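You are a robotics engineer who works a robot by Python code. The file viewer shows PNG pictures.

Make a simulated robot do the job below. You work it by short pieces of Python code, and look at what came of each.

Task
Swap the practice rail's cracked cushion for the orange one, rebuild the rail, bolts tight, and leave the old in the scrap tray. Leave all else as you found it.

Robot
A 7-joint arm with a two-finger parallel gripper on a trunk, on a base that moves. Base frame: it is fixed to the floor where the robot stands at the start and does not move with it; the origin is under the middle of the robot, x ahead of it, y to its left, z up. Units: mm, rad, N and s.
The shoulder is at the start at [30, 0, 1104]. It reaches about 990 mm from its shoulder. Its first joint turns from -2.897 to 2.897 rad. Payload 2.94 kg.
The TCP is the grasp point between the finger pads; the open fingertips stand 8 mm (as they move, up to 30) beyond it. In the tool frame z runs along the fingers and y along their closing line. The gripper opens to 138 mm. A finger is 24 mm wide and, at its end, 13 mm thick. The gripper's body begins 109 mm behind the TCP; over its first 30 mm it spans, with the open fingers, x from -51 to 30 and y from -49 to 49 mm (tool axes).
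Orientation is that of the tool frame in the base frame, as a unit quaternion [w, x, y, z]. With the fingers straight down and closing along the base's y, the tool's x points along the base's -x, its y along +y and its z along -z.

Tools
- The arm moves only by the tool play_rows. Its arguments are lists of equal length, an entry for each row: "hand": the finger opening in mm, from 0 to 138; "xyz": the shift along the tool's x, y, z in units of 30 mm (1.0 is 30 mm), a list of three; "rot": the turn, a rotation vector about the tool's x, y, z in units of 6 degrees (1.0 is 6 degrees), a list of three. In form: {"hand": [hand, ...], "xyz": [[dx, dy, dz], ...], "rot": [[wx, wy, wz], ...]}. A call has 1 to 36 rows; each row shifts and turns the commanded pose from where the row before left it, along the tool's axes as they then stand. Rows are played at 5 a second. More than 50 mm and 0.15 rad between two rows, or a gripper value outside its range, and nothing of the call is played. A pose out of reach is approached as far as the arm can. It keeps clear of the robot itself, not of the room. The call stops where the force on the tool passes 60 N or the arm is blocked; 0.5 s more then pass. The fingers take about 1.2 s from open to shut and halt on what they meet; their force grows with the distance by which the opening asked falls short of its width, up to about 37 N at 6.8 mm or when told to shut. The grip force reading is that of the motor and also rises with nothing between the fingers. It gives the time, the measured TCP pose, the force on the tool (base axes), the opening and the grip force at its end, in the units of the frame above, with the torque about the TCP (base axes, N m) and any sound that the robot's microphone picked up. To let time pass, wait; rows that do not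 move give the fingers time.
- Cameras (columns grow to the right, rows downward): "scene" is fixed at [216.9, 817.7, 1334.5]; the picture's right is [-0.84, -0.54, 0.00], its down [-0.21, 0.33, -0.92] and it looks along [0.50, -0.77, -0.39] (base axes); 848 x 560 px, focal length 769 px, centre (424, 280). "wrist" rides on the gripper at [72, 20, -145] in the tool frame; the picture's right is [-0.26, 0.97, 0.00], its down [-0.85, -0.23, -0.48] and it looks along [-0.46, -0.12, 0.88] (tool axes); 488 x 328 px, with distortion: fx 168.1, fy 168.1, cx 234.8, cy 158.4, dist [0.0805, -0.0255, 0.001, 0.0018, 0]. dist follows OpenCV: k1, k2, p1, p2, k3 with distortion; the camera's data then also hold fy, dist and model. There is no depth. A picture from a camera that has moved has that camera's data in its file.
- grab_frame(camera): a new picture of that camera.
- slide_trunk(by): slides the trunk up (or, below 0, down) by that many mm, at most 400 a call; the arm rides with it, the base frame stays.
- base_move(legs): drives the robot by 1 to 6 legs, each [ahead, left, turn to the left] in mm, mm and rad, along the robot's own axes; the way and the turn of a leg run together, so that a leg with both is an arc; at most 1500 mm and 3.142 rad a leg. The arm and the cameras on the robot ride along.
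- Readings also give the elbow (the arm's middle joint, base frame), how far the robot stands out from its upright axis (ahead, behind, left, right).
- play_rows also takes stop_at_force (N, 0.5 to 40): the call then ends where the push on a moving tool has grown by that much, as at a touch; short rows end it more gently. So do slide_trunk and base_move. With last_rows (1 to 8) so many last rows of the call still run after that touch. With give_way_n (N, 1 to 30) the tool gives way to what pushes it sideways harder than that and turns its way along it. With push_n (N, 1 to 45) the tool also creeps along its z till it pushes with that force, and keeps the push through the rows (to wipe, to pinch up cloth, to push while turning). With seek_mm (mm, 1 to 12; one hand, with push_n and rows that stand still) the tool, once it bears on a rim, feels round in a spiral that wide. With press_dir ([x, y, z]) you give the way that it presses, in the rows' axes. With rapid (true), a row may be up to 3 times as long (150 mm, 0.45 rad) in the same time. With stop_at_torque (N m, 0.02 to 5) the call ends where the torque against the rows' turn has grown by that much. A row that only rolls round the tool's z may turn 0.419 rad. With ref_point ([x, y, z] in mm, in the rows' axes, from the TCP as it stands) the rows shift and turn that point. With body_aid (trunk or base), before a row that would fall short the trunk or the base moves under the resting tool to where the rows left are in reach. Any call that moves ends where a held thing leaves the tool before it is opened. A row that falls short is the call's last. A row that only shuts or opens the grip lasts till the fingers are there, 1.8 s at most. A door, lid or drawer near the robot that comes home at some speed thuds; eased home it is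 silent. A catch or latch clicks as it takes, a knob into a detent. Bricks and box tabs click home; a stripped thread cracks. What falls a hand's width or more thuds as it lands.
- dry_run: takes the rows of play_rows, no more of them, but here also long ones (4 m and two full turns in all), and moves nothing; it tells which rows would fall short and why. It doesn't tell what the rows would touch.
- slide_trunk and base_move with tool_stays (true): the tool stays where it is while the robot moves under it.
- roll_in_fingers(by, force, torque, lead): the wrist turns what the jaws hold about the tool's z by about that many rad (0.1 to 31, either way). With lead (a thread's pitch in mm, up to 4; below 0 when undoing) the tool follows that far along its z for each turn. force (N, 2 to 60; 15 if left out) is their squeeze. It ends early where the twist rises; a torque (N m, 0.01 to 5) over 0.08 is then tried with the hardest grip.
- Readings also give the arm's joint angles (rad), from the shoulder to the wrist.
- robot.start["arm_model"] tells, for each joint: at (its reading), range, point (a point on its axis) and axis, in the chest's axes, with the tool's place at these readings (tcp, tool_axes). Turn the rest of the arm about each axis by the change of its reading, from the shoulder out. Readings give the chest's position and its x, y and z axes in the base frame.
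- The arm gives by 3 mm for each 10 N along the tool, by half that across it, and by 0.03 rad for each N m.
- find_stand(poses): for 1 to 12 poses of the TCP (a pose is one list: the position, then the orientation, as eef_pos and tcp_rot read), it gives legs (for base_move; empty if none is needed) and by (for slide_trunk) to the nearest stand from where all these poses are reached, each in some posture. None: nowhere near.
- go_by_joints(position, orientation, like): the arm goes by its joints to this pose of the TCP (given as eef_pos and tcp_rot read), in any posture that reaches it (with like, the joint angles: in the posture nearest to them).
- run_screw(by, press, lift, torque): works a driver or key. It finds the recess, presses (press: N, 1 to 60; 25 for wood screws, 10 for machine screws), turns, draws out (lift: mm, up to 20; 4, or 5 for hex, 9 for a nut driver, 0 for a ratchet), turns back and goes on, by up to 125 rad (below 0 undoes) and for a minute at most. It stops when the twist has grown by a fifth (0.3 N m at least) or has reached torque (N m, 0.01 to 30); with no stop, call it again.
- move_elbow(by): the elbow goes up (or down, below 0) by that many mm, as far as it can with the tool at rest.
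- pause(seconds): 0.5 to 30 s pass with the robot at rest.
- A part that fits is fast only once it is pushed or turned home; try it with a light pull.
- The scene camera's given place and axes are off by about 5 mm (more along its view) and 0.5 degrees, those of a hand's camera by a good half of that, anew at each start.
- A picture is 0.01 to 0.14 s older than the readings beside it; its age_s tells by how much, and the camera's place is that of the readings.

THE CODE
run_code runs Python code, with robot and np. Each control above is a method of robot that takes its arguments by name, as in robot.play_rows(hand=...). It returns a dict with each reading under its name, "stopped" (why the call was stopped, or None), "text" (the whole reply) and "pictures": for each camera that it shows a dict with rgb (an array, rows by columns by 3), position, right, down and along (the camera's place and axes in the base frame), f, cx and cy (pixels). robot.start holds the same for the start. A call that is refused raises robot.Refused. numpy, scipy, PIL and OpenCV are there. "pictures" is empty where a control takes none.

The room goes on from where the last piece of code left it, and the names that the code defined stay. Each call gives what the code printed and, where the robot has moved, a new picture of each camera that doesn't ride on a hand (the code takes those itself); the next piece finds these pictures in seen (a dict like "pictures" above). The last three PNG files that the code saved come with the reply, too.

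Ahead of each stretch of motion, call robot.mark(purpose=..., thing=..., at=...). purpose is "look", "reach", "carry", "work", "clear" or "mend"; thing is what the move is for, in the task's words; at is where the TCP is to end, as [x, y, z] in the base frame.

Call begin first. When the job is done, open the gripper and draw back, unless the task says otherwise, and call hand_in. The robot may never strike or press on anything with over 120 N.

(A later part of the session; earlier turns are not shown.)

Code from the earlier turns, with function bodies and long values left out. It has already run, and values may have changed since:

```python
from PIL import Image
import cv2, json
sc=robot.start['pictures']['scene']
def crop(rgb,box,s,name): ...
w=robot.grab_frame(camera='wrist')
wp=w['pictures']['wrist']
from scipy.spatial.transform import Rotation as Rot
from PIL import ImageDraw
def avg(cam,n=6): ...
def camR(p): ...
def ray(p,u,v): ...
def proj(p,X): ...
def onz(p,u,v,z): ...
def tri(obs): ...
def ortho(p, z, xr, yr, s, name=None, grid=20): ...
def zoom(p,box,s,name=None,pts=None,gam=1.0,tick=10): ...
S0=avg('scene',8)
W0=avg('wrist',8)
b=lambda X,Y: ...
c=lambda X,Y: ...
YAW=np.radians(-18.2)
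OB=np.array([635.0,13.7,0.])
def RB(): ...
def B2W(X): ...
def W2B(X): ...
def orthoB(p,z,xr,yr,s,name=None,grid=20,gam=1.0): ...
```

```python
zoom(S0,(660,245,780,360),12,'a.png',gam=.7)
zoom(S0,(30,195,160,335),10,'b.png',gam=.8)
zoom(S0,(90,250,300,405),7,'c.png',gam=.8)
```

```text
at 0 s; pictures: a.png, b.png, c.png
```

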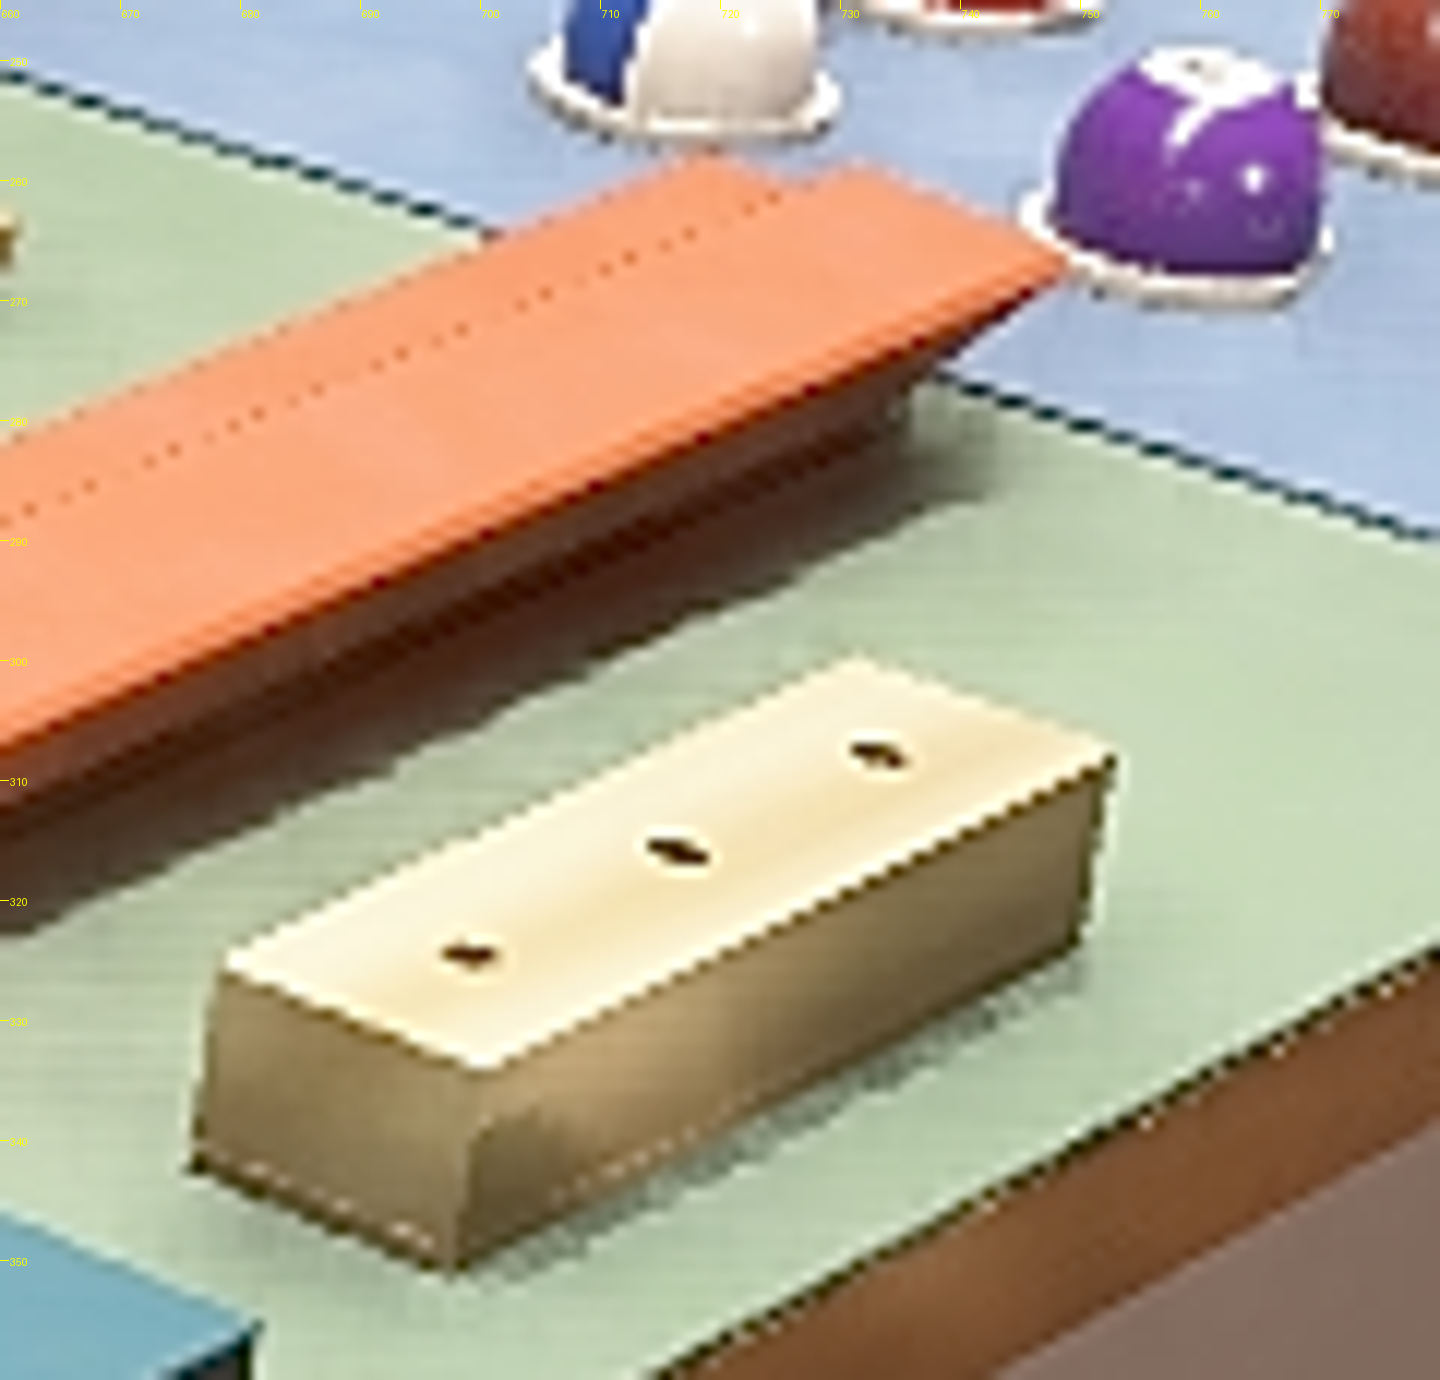

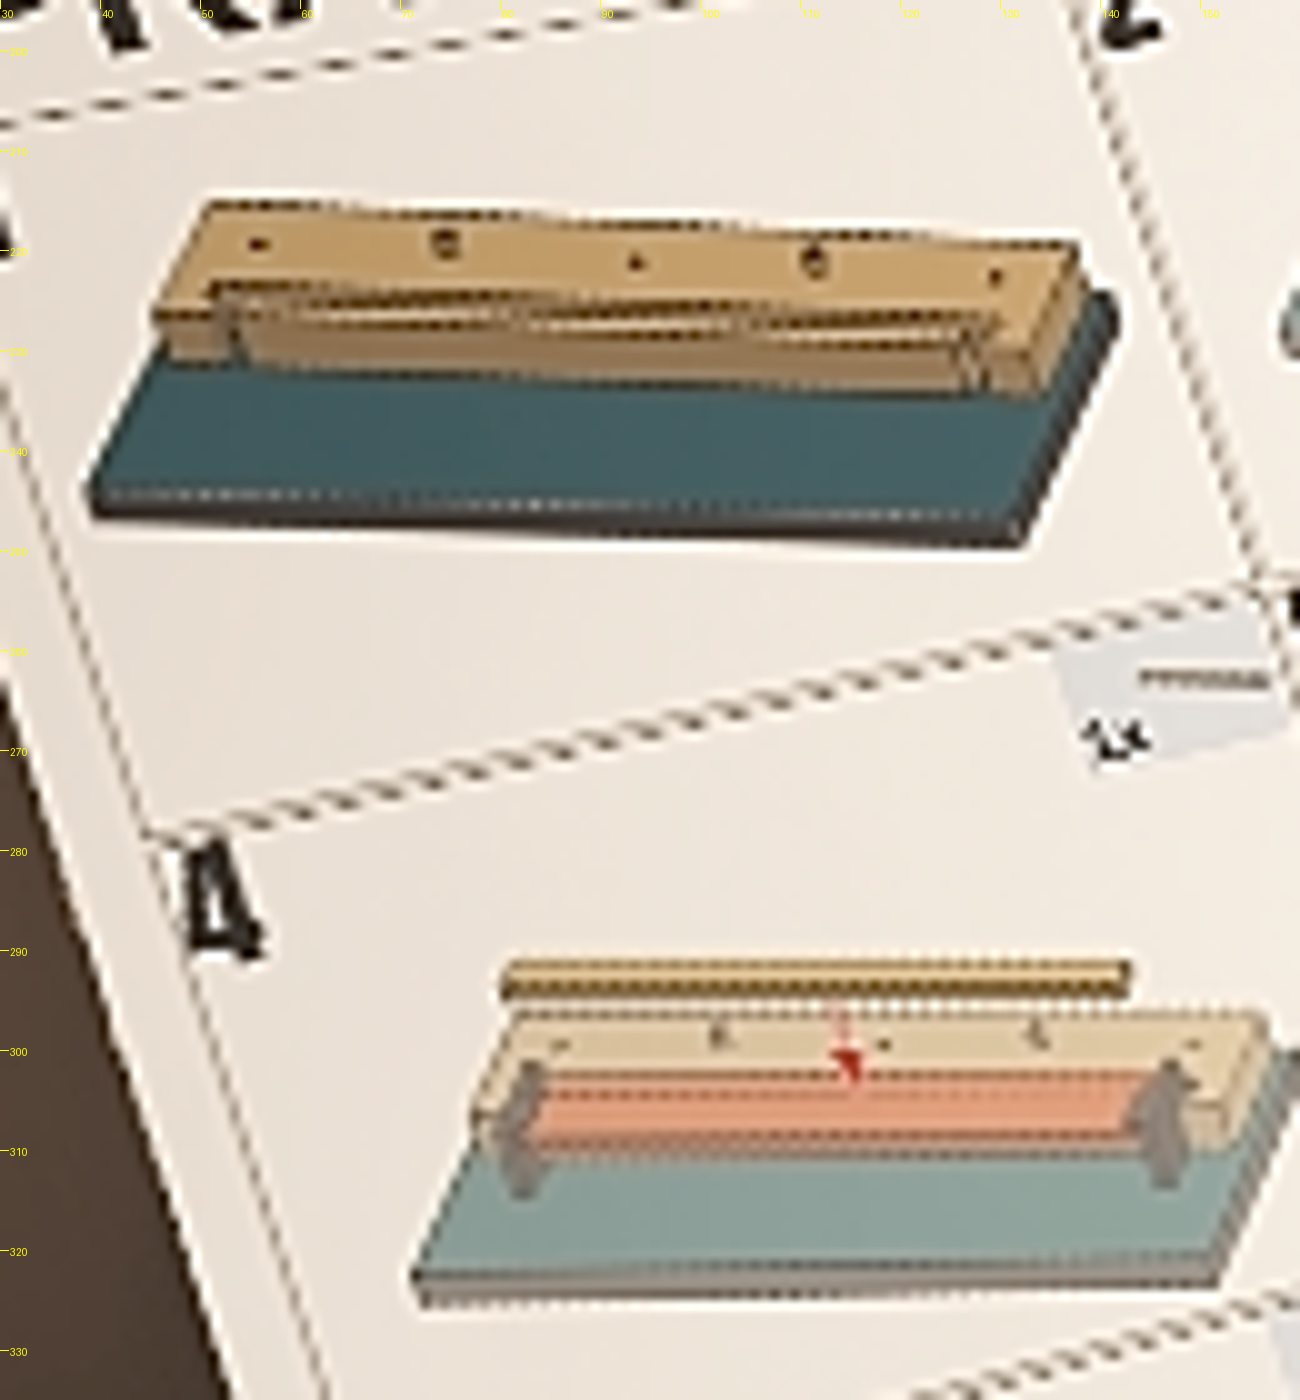

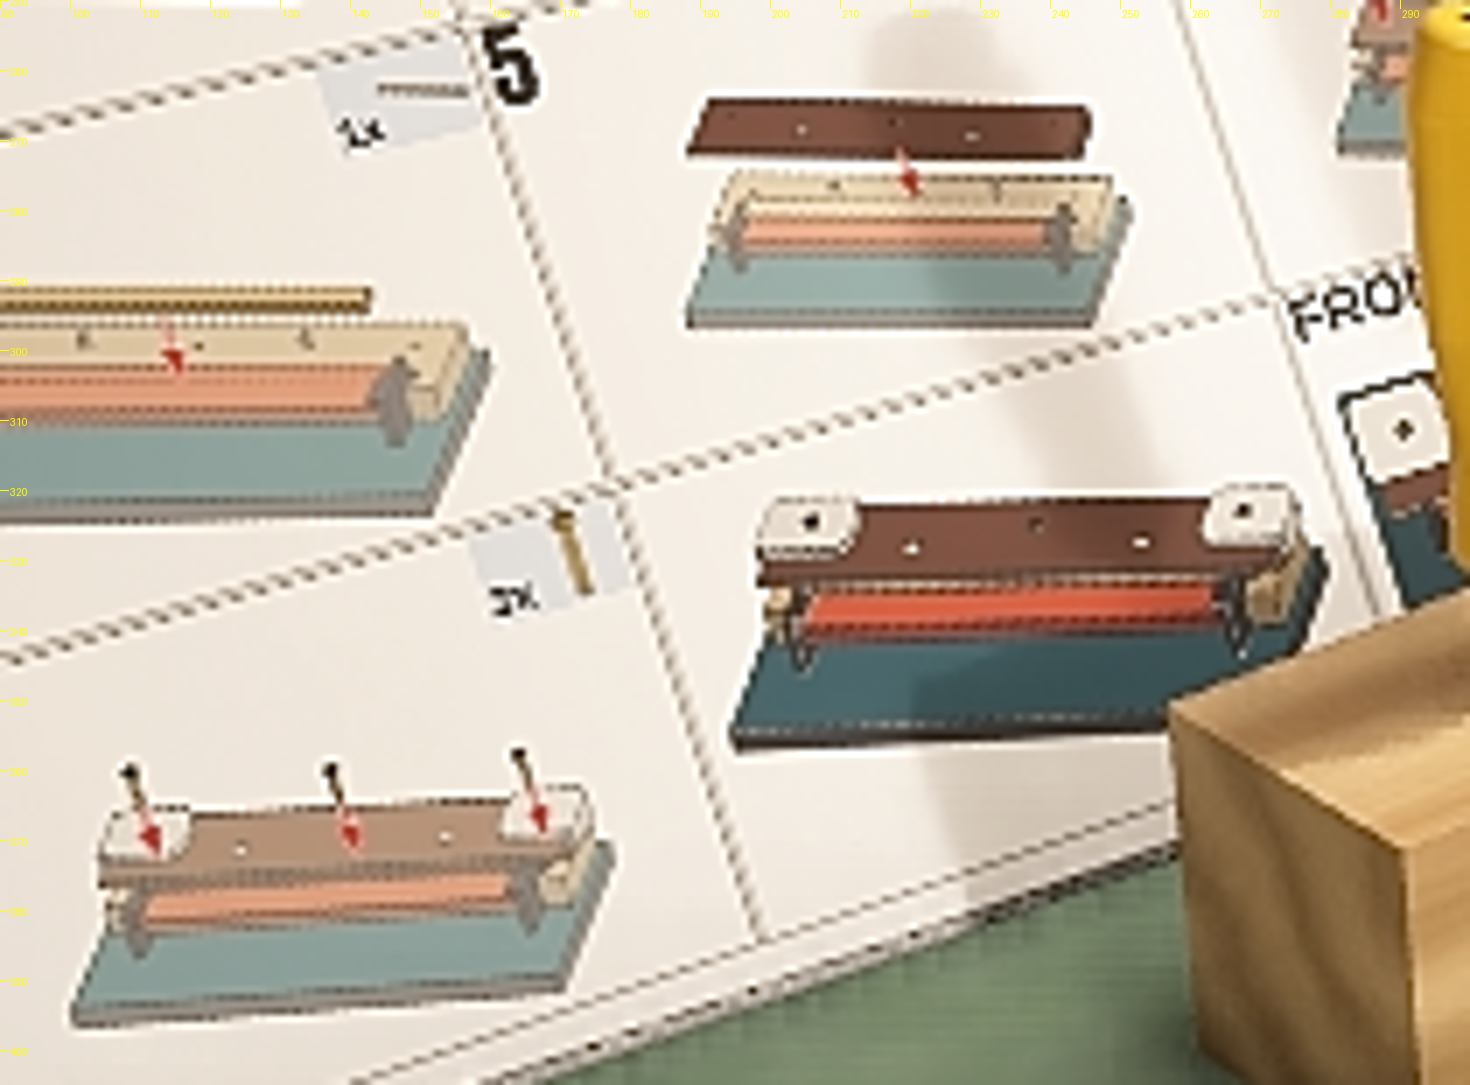

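```python
np.set_printoptions(precision=2,suppress=True,linewidth=160)
def onB(p,u,v,ax,val):
    o,r=ray(p,u,v); o=W2B(o); r=r@RB(); return o+r*(val-o[ax])/r[ax]
def vert(p,u,v,xy):
    o,r=ray(p,u,v); o=W2B(o); r=r@RB(); t=(np.array(xy)-o[:2])@r[:2]/(r[:2]@r[:2]); return o+r*t
ZT=815
c0=onB(S0,293.8,421.5,2,ZT); print('stand corner',c0, vert(S0,290.8,371,c0[:2]))
zs=vert(S0,290.8,371,c0[:2])[2]
for n,uv in dict(BL=(257,350.3),FL=(290.8,371),FR=(409.5,321.2),BR=(375,304.8),hy=(308.8,346.2),he=(361.9,324.6)).items(): print(n,onB(S0,*uv,2,zs))
he=onB(S0,361.9,324.6,2,zs)
for n,uv in dict(top=(356.8,210.2),nosebot=(361,309),green=(369,302),bodybot=(359.5,291)).items(): print(n,vert(S0,*uv,he[:2]))
zt=vert(S0,356.8,210.2,he[:2])[2]
for n,uv in dict(a=(335,212),b=(355.5,219),c=(379,211.5),d=(358,204.5)).items(): print(n,onB(S0,*uv,2,zt-2))
hy=onB(S0,308.8,346.2,2,zs); print('ytop',vert(S0,302.3,251.3,hy[:2]))
print('box',W2B(tri([(S0,668,534),c(590,405)])[0]),tri([(S0,668,534),c(590,405)]))
def RdownB(yaw=0):  # tool straight down, closing along bench y when yaw=0
    return Rot.from_euler('z',YAW+np.radians(yaw))*Rot.from_quat([0,1,0,0])
def q(R): x=R.as_quat(); return [float(x[3]),float(x[0]),float(x[1]),float(x[2])]
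def pose(b,yaw=0): return list(map(float,B2W(b)))+q(RdownB(yaw))
ps=[pose([he[0],he[1],1080],5),pose([he[0],he[1],980],5),pose([0,170,1020]),pose([-120,-385,960]),pose([220,-195,850],90),pose([220,-195,930],90),pose([-50,350,830],90),pose([-20,-390,840],90)]
r=robot.find_stand(poses=ps); print(r)
```

```text
stand corner [ 61.59 263.23 815.  ] [ 61.09 262.26 884.44]
BL [131.79 269.09 884.44]
FL [ 61.09 262.26 884.44]
FR [ 78.36  73.32 884.44]
BR [149.13  78.99 884.44]
hy [101.14 213.93 884.44]
he [109.56 128.26 884.44]
top [ 110.29  129.36 1041.79]
nosebot [109.81 128.64 907.11]
green [103.8  119.83 916.75]
bodybot [110.42 129.56 932.79]
a [ 126.35  150.93 1039.79]
b [  88.02  146.47 1039.79]
c [  93.95  107.48 1039.79]
d [ 133.99  111.48 1039.79]
ytop [ 101.27  214.15 1010.56]
box [  10.4  -541.65  234.  ] (array([ 475.7, -504.1,  234. ]), [1.2, 1.2])
{'stopped': None, 'text': 'legs: [[300.0, 75.0, 0.0]]\nby: 0.0', 'legs': [[300.0, 75.0, 0.0]], 'by': 0.0, 'pictures': {}}
at 0 s; pictures: scene
```

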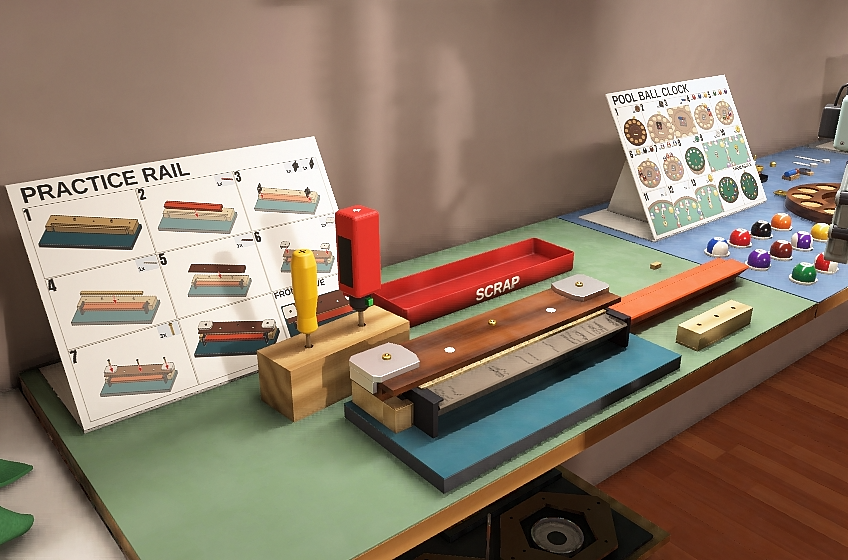

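```python
zoom(S0,(330,275,390,332),22,'a.png',gam=.75,tick=5)
am=robot.start['arm_model']
def fk(qq,full=False):
    T=np.eye(4); pts=[]
    for a,p,ax,qi in zip(am['at'],am['point'],am['axis'],qq):
        ax=np.array(ax)/np.linalg.norm(ax); R=Rot.from_rotvec(ax*(qi-a)).as_matrix(); M=np.eye(4); M[:3,:3]=R; M[:3,3]=np.array(p)-R@p
        pts.append(T[:3,:3]@p+T[:3,3]); T=T@M
    P=T[:3,:3]@am['tcp']+T[:3,3]; R=T[:3,:3]@np.array(am['tool_axes']).T
    return (P,R,np.array(pts)) if full else (P,R)
qq=np.array(am['at'])
for j4 in (0.035,0.1,0.2,0.3,0.5,0.8):
    qq[3]=j4; P,R,pts=fk(qq,True); print(j4,np.linalg.norm(pts[5]-pts[1]))
o,r=ray(S0,360.3,297); print(W2B(o))
a5=np.radians(5.3); ex=np.array([np.cos(a5),np.sin(a5),0]); ey=np.array([-np.sin(a5),np.cos(a5),0])
for d in (-30,-25,-20,-15,0,15,20,25,30): print(d,proj(S0,B2W(np.array([109.9,128.8,923])+ex*d)))
```

```text
0.035 711.0787482629567
0.1 712.5213245840837
0.2 713.2712303617953
0.3 712.2386815775595
0.5 704.8410012504479
0.8 680.5848591890197
[-648.3   633.19 1334.5 ]
-30 [[375.64 304.91]]
-25 [[373.07 303.72]]
-20 [[370.51 302.54]]
-15 [[367.98 301.37]]
0 [[360.47 297.89]]
15 [[353.1  294.49]]
20 [[350.68 293.37]]
25 [[348.28 292.25]]
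30 [[345.89 291.15]]
at 0 s; pictures: a.png
```

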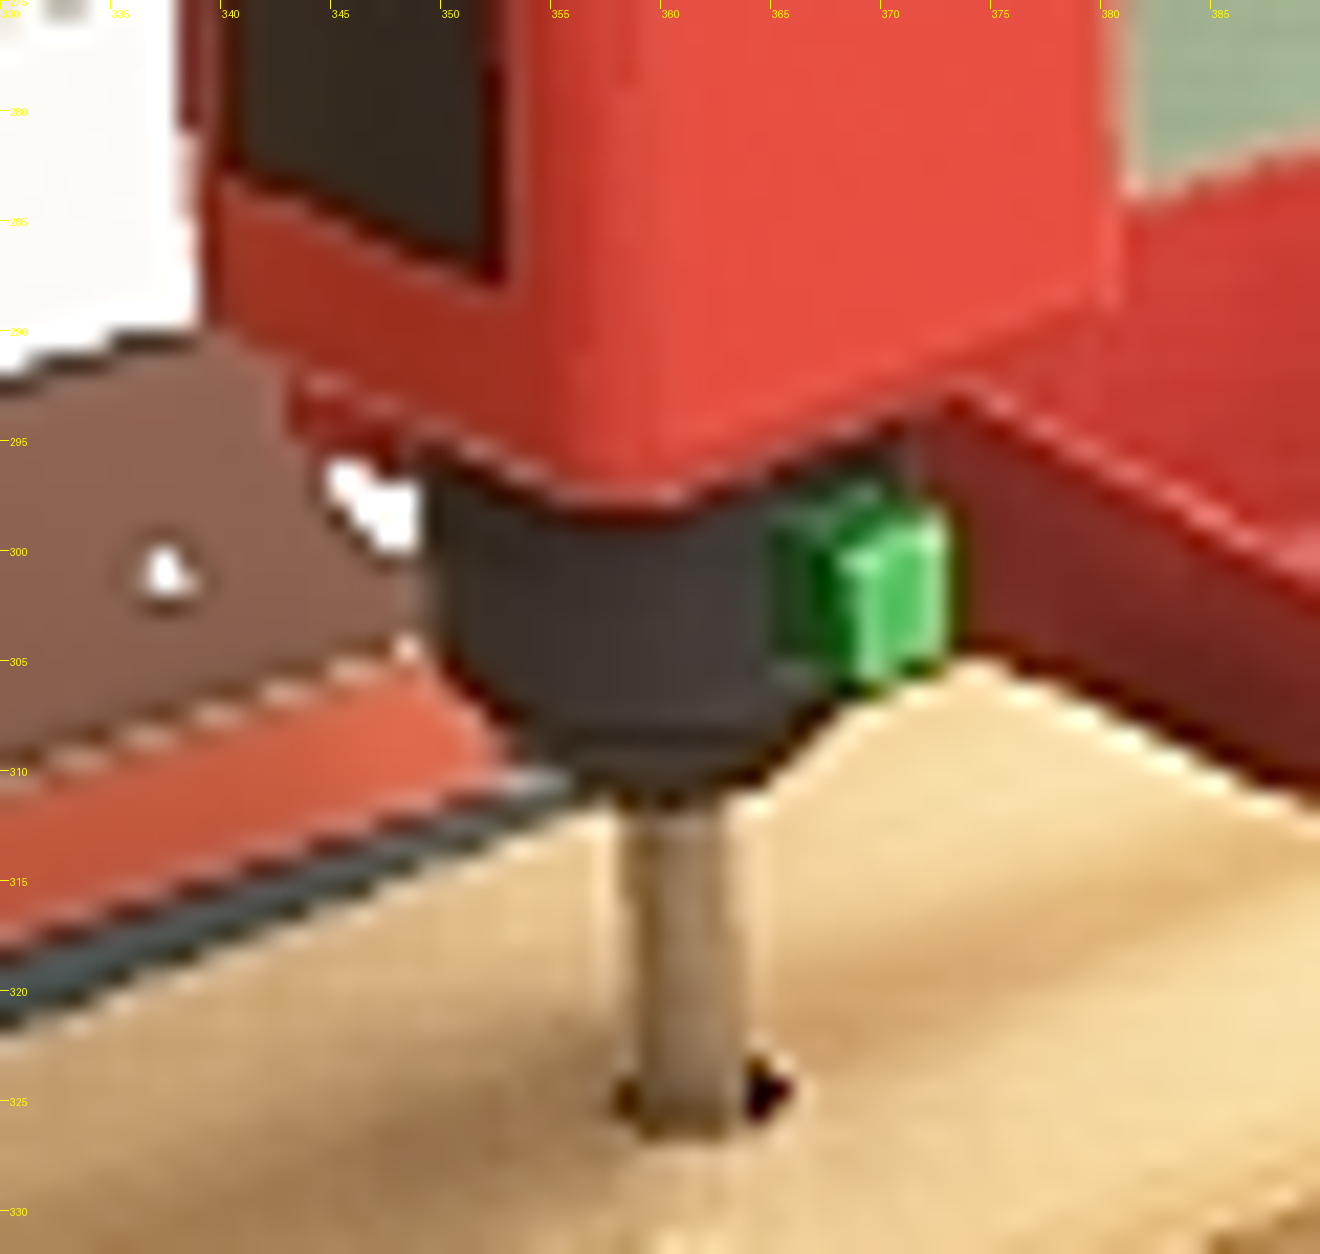

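```python
LOG=[]
def Rq(t): return Rot.from_quat([t[1],t[2],t[3],t[0]])
def show(r,full=False):
    global last
    last=r; P=W2B(r['eef_pos']); e=(RdownB(0)*Rq(r['tcp_rot']).inv()).inv().as_rotvec()@RB()
    print('t%.1f B'%r['time'],P,'rot(deg)',np.degrees(e),'F_B',np.array(r['force'])@RB(),'T_B',np.array(r['wrist_torque'])@RB(),'w',r['width'],'gf',r['gripper_force'],'stop',r['stopped'])
    known=('time','eef_pos','tcp_rot','force:','wrist_torque','width','gripper_force','joint angles','elbow','trunk travel','robot x','stands out','chest')
    for l in r['text'].split('\n'):
        if full or not l.startswith(known): print('   ',l)
    return r
th=YAW; D=B2W([-470,-60,0])[:2]
al=Rot.from_euler('z',-th/2).as_matrix()[:2,:2]@D/(np.sin(th/2)/(th/2))
print(D,al)
robot.mark(purpose='reach',thing='electric driver',at=list(map(float,B2W([-200,-279,1015]))))
r=show(robot.base_move(legs=[[float(al[0]),float(al[1]),float(th)]]),True)
PICS={}
def snap(name,n=4,scene=False):
    p=avg('wrist',n); p['tcp']=np.array(last['eef_pos']); p['rot']=last['tcp_rot']; p['q']=last['joint angles']; p['w']=last['width']; PICS[name]=p; return p
W1=snap('W1')
zoom(W1,(0,0,488,328),3,'a.png',tick=20)
```

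```text
[169.77 103.5 ] [151.9  129.59]
t1.9 B [-204.24 -281.05 1014.1 ] rot(deg) [ 0.    0.   -0.22] F_B [-0.48 -0.47 -0.2 ] T_B [-0.02 -0.04  0.01] w 137.9 gf 0.1 stop None
    time: 1.9
    eef_pos: [353.2, -189.5, 1014.1]
    tcp_rot: [0.0, 0.16, 0.987, 0.0]
    force: [-0.6, -0.3, -0.2]
    wrist_torque: [-0.03, -0.03, 0.01]
    width: 137.9
    gripper_force: 0.1
    joint angles: [0.463, -0.037, -0.276, 2.236, -0.012, 0.941, -0.73]
    elbow: [201.5, 73.7, 1466.5]
    trunk travel left (down, up): [-325.0, 129.0]
    robot x, y, heading: [167.4, 101.6, -0.32]
    stands out: [321.0, 283.0, 283.0, 312.0]
    chest position: [168.4, 103.5, 1104.5]
    chest axes: [[0.9488, -0.3157, 0.0002], [0.3157, 0.9488, 0.0], [-0.0002, 0.0001, 1.0]]
at 2 s; pictures: scene, a.png
```

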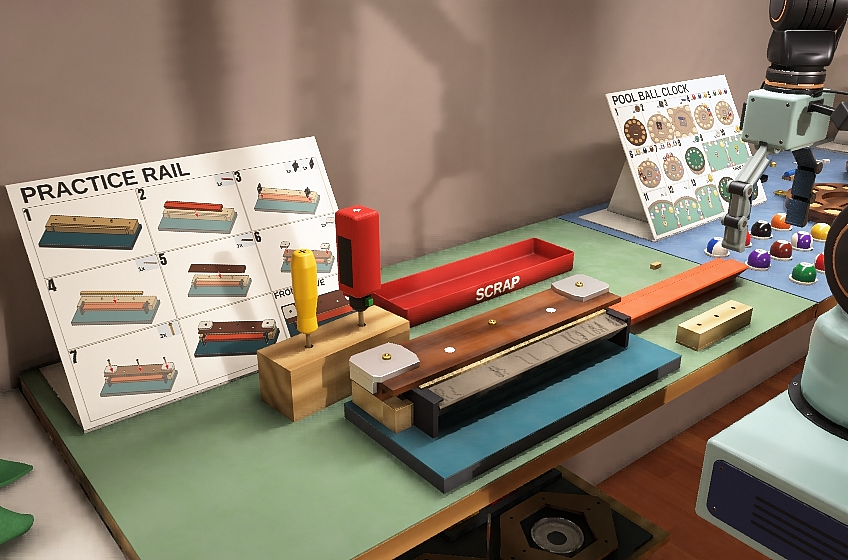

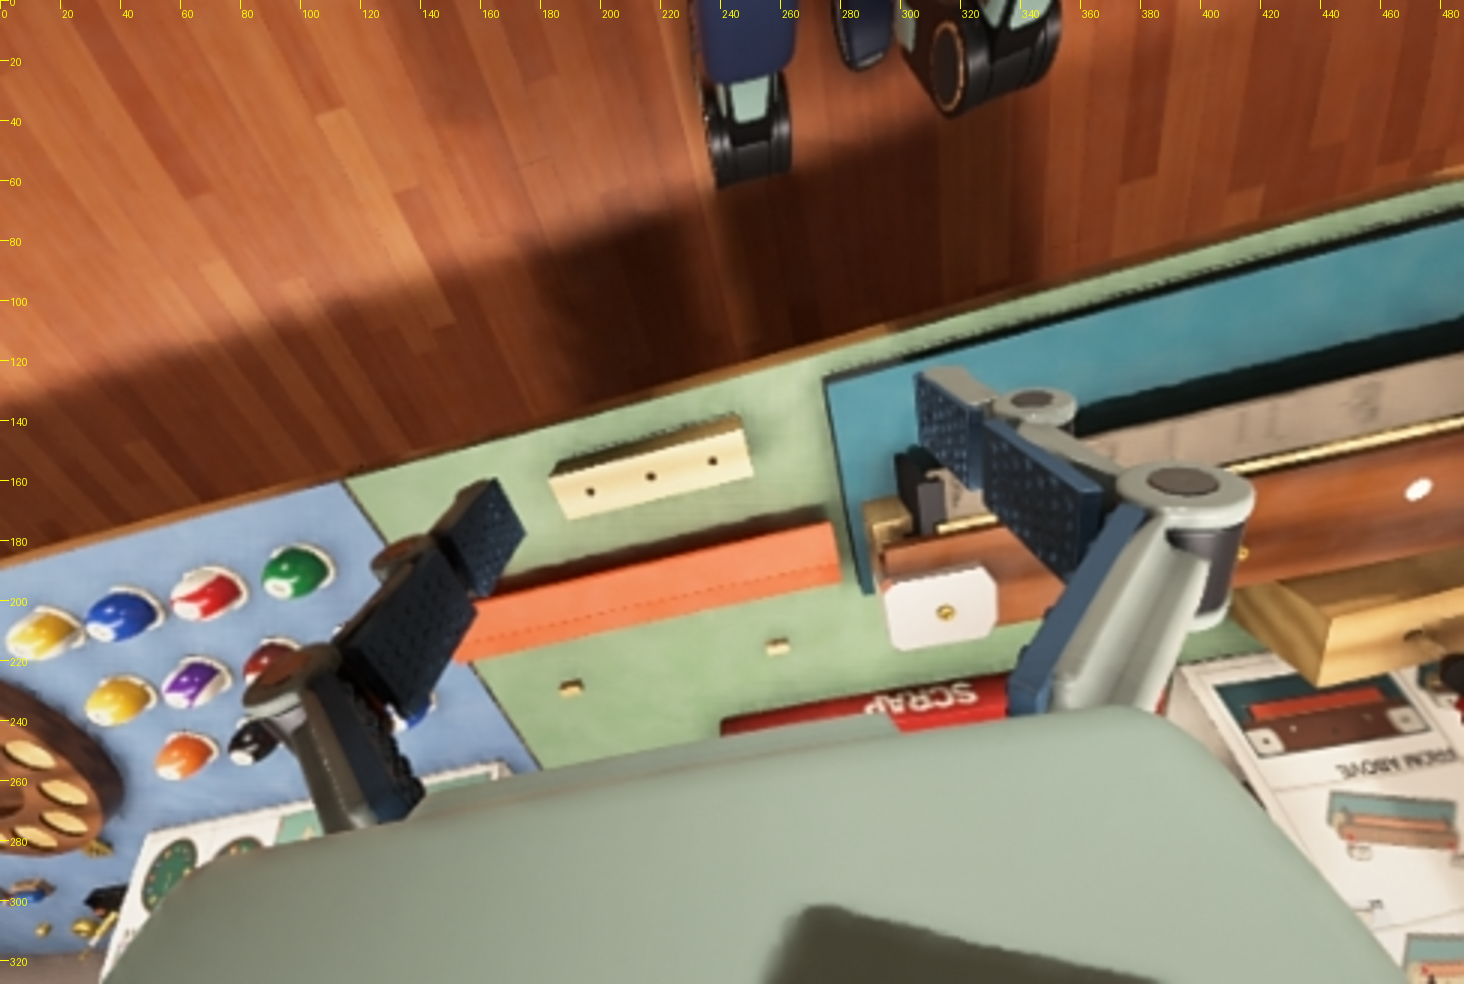

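```python
def sync(r=None):
    global cP,cR,cH
    r=r or last; cP=np.array(r['eef_pos'],float); cR=Rq(r['tcp_rot'])
sync(); cH=138.
def RT(yaw=0,rx=0,ry=0):
    # tool down, turned by yaw, then leaned about bench x and y (deg)
    return Rot.from_rotvec(RB()@np.radians([rx,ry,0]))*RdownB(yaw)
def plan(wps,v=200,w=0.6,rad=30,acc=500):
    # wps: list of (posB, Rot or None, hand or None)
    Ps=[cP.copy()];Rs=[cR];Hs=[cH]
    for p in wps:
        Ps.append(B2W(p[0])); Rs.append(p[1] if len(p)>1 and p[1] is not None else Rs[-1]); Hs.append(p[2] if len(p)>2 and p[2] is not None else Hs[-1])
    L=[max(np.linalg.norm(Ps[i+1]-Ps[i]),(Rs[i].inv()*Rs[i+1]).magnitude()*v/w,1e-3) for i in range(len(wps))]
    cum=np.r_[0,np.cumsum(L)]; tot=cum[-1]
    def lin(s):
        i=min(max(np.searchsorted(cum,s,side='right')-1,0),len(L)-1); f=min(max((s-cum[i])/L[i],0),1)
        return Ps[i]+(Ps[i+1]-Ps[i])*f, Rs[i]*Rot.from_rotvec((Rs[i].inv()*Rs[i+1]).as_rotvec()*f), Hs[i]+(Hs[i+1]-Hs[i])*f
    def at(s):
        P,R,H=lin(s)
        for i in range(1,len(L)):
            d=min(rad,L[i-1]/2,L[i]/2)
            if abs(s-cum[i])<d:
                t=(s-cum[i]+d)/(2*d); P=(1-t)**2*lin(cum[i]-d)[0]+2*t*(1-t)*Ps[i]+t*t*lin(cum[i]+d)[0]
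        return P,R,H
    vp=min(v,np.sqrt(tot*acc)); ta=vp/acc; T=tot/vp+ta; n=max(int(np.ceil(T/.2)),1); out=[]
    for k in range(1,n+1):
        t=T*k/n
        s=.5*acc*t*t if t<ta else (tot-.5*acc*(T-t)**2 if t>T-ta else .5*acc*ta*ta+vp*(t-ta))
        out.append(at(s))
    return out
def rows(poses,P0=None,R0=None):
    P=cP if P0 is None else P0; R=cR if R0 is None else R0; h=[];x=[];ro=[]
    for p,r_,hh in poses:
        x.append([float(a) for a in R.inv().apply(p-P)/30]); ro.append([float(a) for a in np.degrees((R.inv()*r_).as_rotvec())/6]); h.append(float(np.clip(hh,0,138))); P,R=p,r_
    return dict(hand=h,xyz=x,rot=ro)
def play(poses,**kw):
    global cP,cR,cH
    for i in range(0,len(poses),36):
        ch=poses[i:i+36]; r=robot.play_rows(**rows(ch),**kw); show(r)
        if r['stopped'] or 'push_n' in kw or 'give_way_n' in kw:
            sync(r); cH=ch[-1][2]
            if r['stopped']: return r
        else:
            cP,cR,cH=ch[-1]; print('    cmd-meas',(cP-np.array(r['eef_pos']))@RB(),np.degrees((cR*Rq(r['tcp_rot']).inv()).as_rotvec()@RB()))
    return r
def go(*wps,v=200,w=0.6,rad=30,acc=500,still=0,**kw):
    ps=plan(wps,v,w,rad,acc); return play(ps+[ps[-1]]*still,**kw)
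def dry(*wps):
    ps=[(B2W(p[0]),p[1],cH) for p in wps]; print(robot.dry_run(**rows(ps))['text'])
def mark(purpose,thing,b): robot.mark(purpose=purpose,thing=thing,at=[float(a) for a in B2W(b)])
dry(([-40,0,1065],RT(3)),([110,129,1075],RT(5)),([110,129,995],RT(5)),([110,129,1080],RT(5)),([0,170,1030],RT(5)),([-120,-385,990],RT(5)),([-20,-100,900],RT(90)),([220,-195,920],RT(90)),([220,-195,845],RT(90)))
mark('reach','electric driver',[110,129,995])
r=go(([-50,-20,1060],RT(3),100))
W2=snap('W2'); zoom(W2,(0,0,488,328),3,'a.png',tick=20)
```

```text
every row is in reach
t4.7 B [ -48.34  -19.16 1060.  ] rot(deg) [-0.23 -0.04  2.91] F_B [ 0.82 -0.57  0.9 ] T_B [ 0.01 -0.02  0.  ] w 99.8 gf 0.1 stop None
    joints allow a turn about the tool's z of: [2.967, -3.142]
    cmd-meas [-1.66 -0.84 -0.  ] [0.23 0.04 0.09]
at 5 s; pictures: scene, a.png
```

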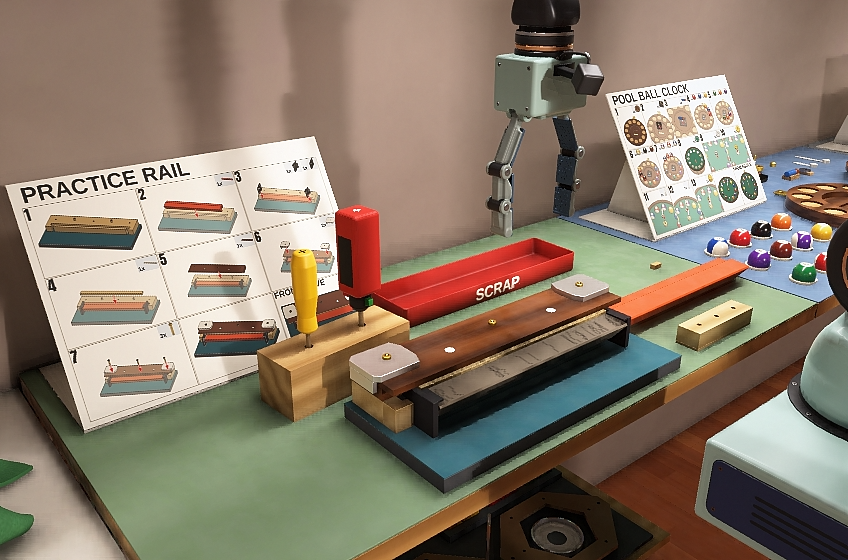

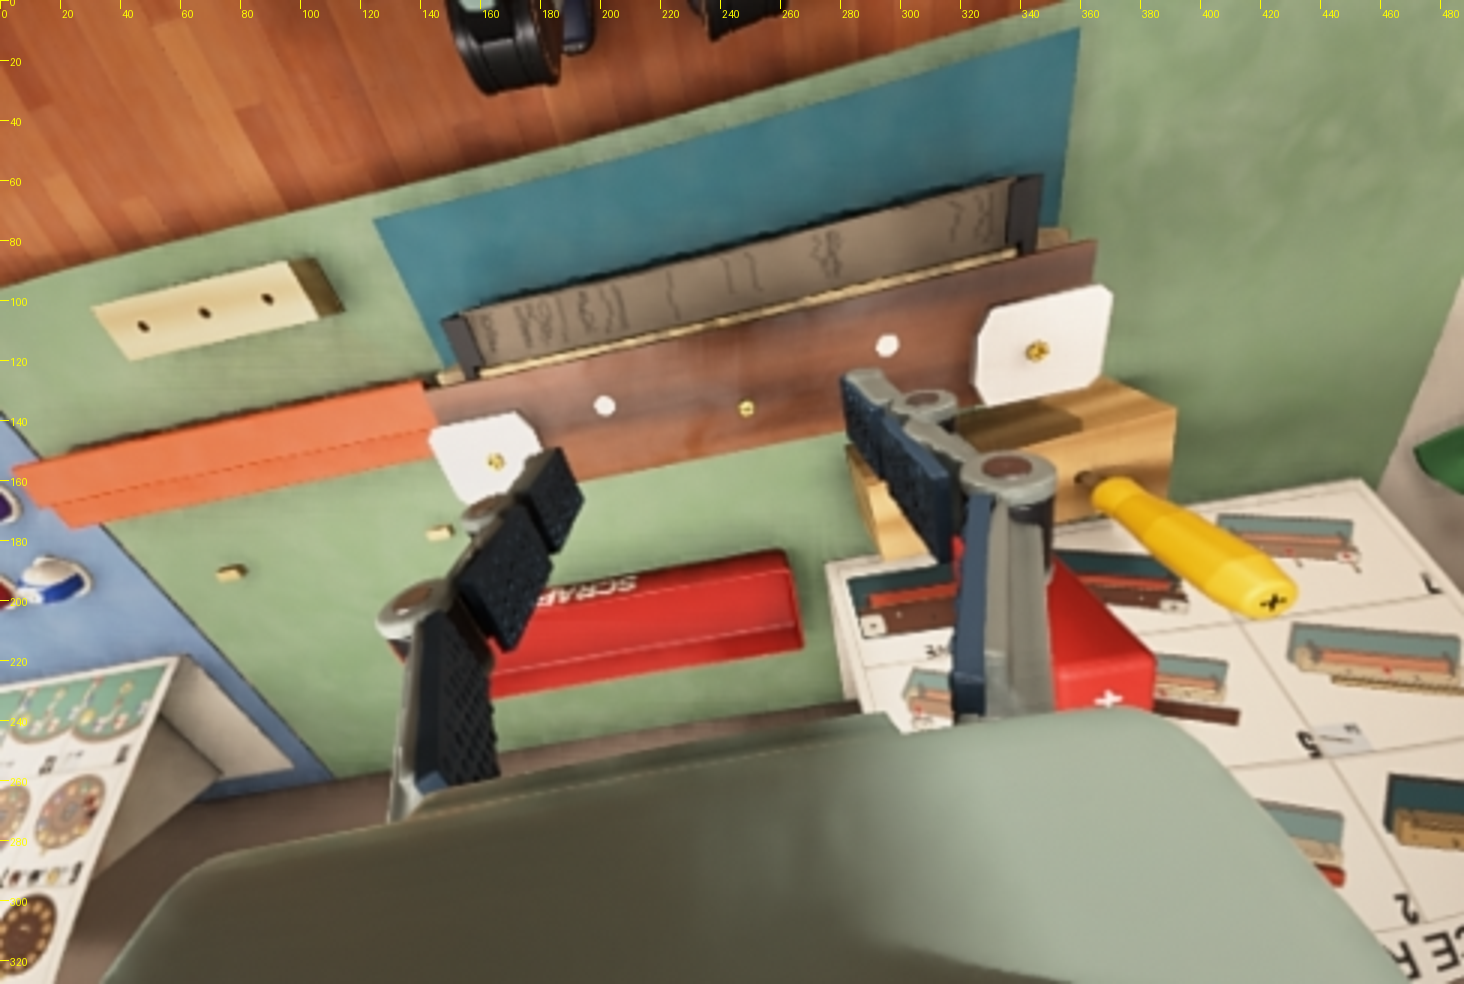

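```python
r=go(([110,129,1066],RT(5.3),76))
W3=snap('W3'); zoom(W3,(0,0,488,328),3,'a.png',tick=20)
zoom(W3,(170,80,330,240),8,'b.png')
S1=avg('scene',6)
```

```text
t6.8 B [ 111.12  130.12 1066.2 ] rot(deg) [-0.1  -0.13  5.11] F_B [-0.41 -0.35 -0.3 ] T_B [-0.02  0.02  0.02] w 76.3 gf 0.0 stop None
    joints allow a turn about the tool's z of: [2.967, -3.665]
    cmd-meas [-1.12 -1.12 -0.2 ] [0.09 0.14 0.19]
at 7 s; pictures: scene, a.png, b.png
```

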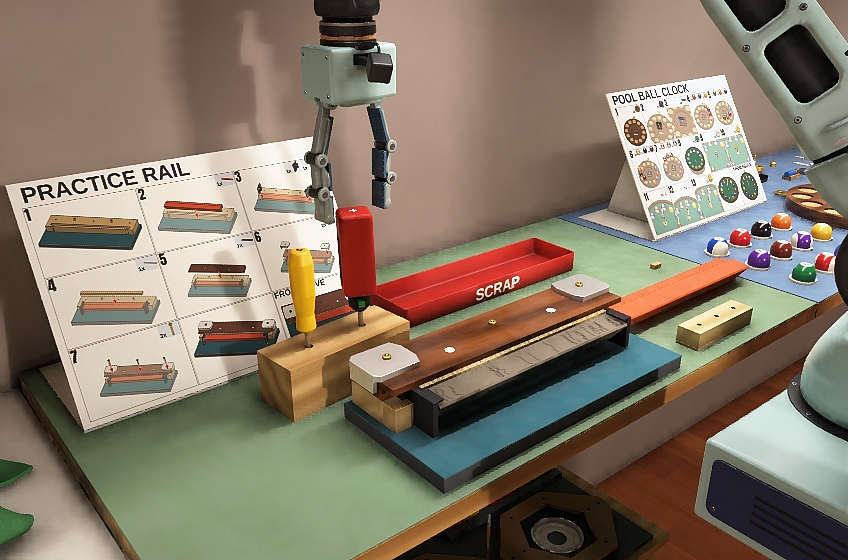

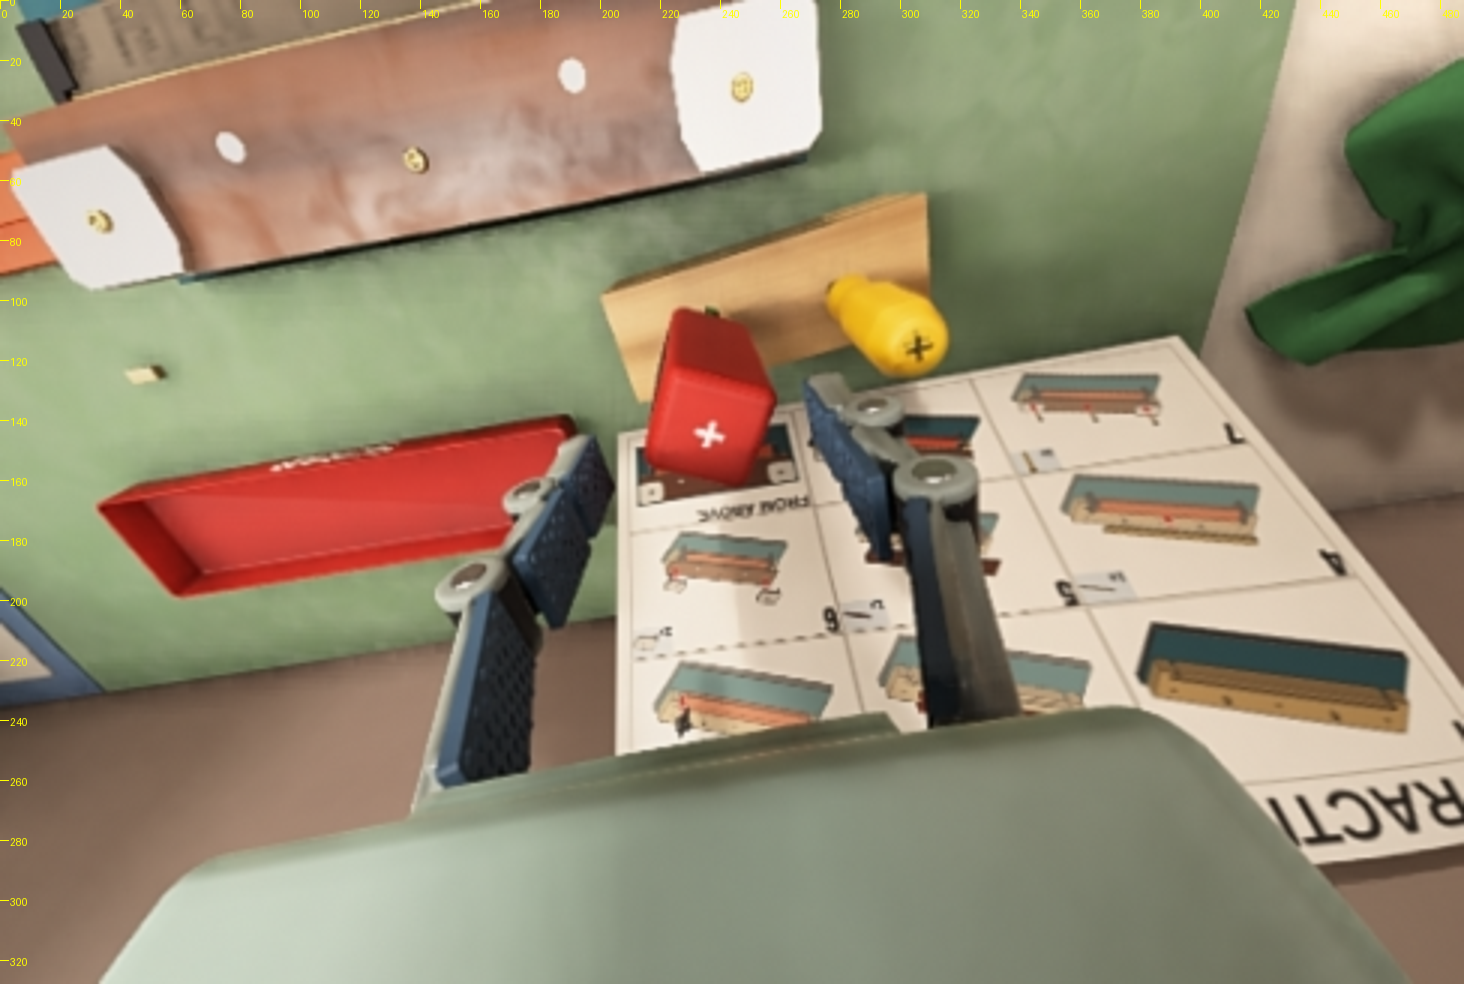

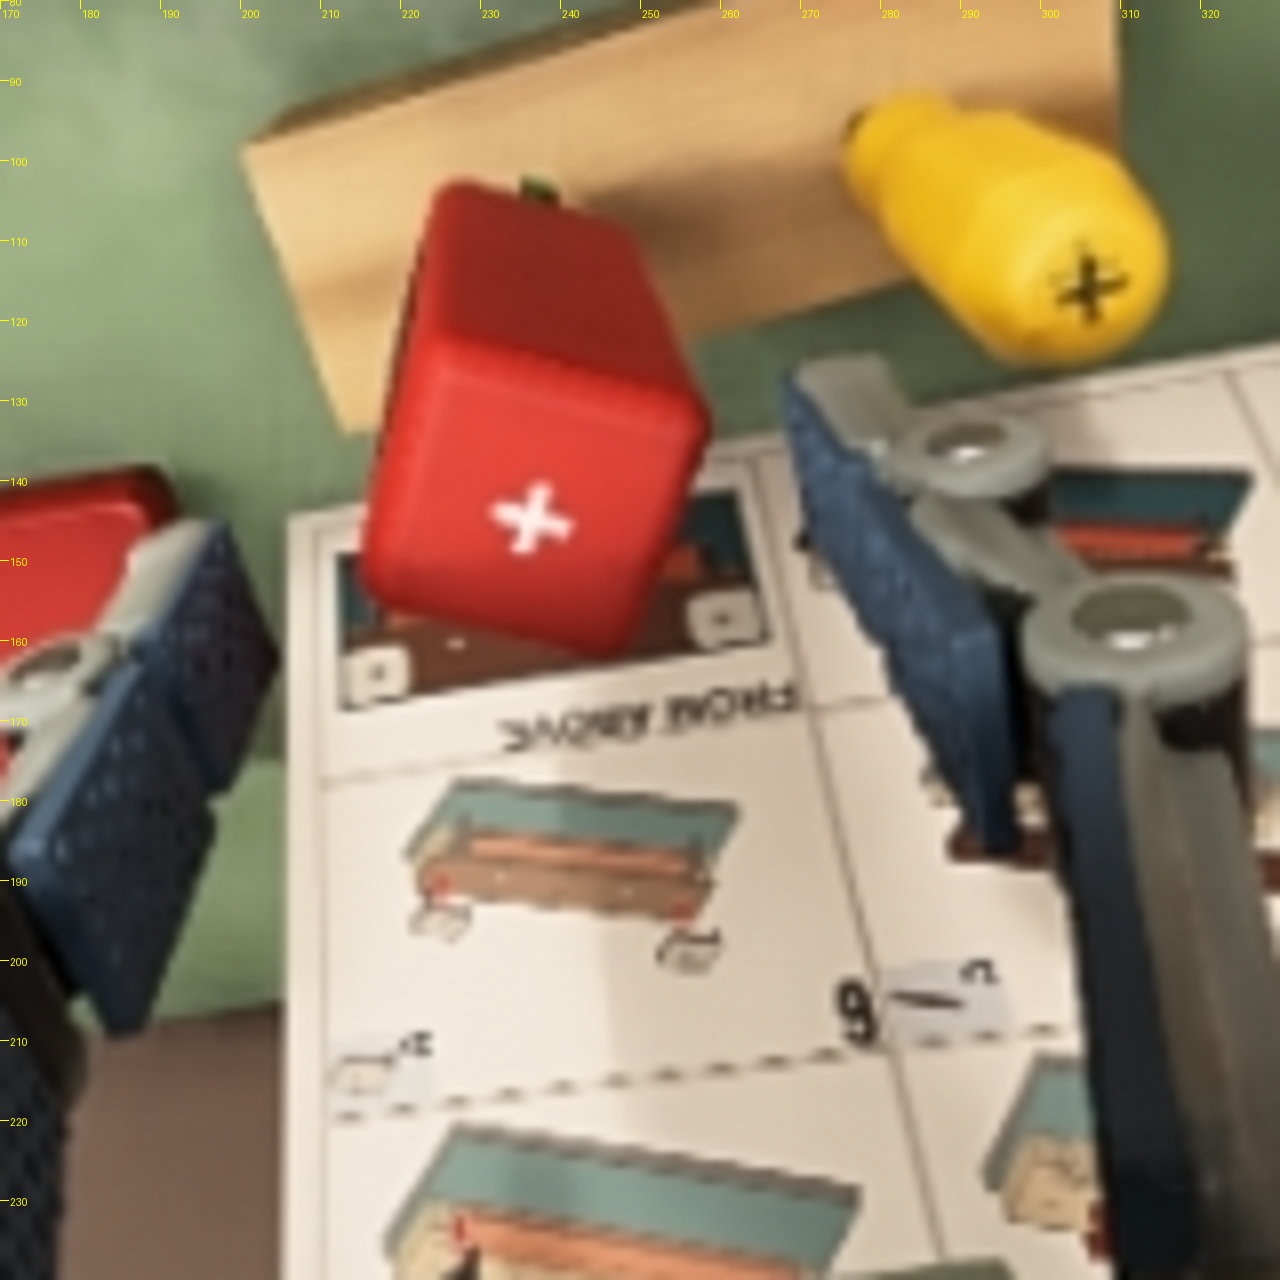

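```python
zoom(S1,(295,150,405,335),7,'a.png',gam=.8)
zoom(PICS['W2'],(190,90,400,250),7,'b.png')
for n in PICS:
    p=PICS[n]; R=Rq(p['rot']); print(n,R.inv().apply(p['position']-p['tcp']), (camR(p)@R.as_matrix()).round(4).tolist())
print('cross',W2B(tri([(S0,356.8,210.2),(W2,369.7,232.7)])[0]),tri([(S0,356.8,210.2),(W2,369.7,232.7)])[1])
print('ycross',W2B(tri([(W3,306.3,115.8),(W2,424.3,200.5)])[0]),W2B(tri([(W3,306.3,115.8),(S0,302.3,251.3)])[0]))
```

```text
W1 [  70.8    18.27 -145.8 ] [[-0.2613, 0.9653, -0.0002], [-0.849, -0.2299, -0.4758], [-0.4593, -0.1242, 0.8796]]
W2 [  72.7    19.55 -144.82] [[-0.2625, 0.9649, -0.0004], [-0.8485, -0.231, -0.4762], [-0.4596, -0.1247, 0.8793]]
W3 [  71.63   19.98 -144.69] [[-0.262, 0.9651, -0.0006], [-0.8484, -0.2306, -0.4765], [-0.46, -0.1244, 0.8792]]
cross [ 110.71  129.77 1043.  ] [1.4, 1.4]
ycross [ 102.15  217.59 1012.1 ] [ 102.17  215.28 1011.3 ]
at 7 s; pictures: a.png, b.png
```

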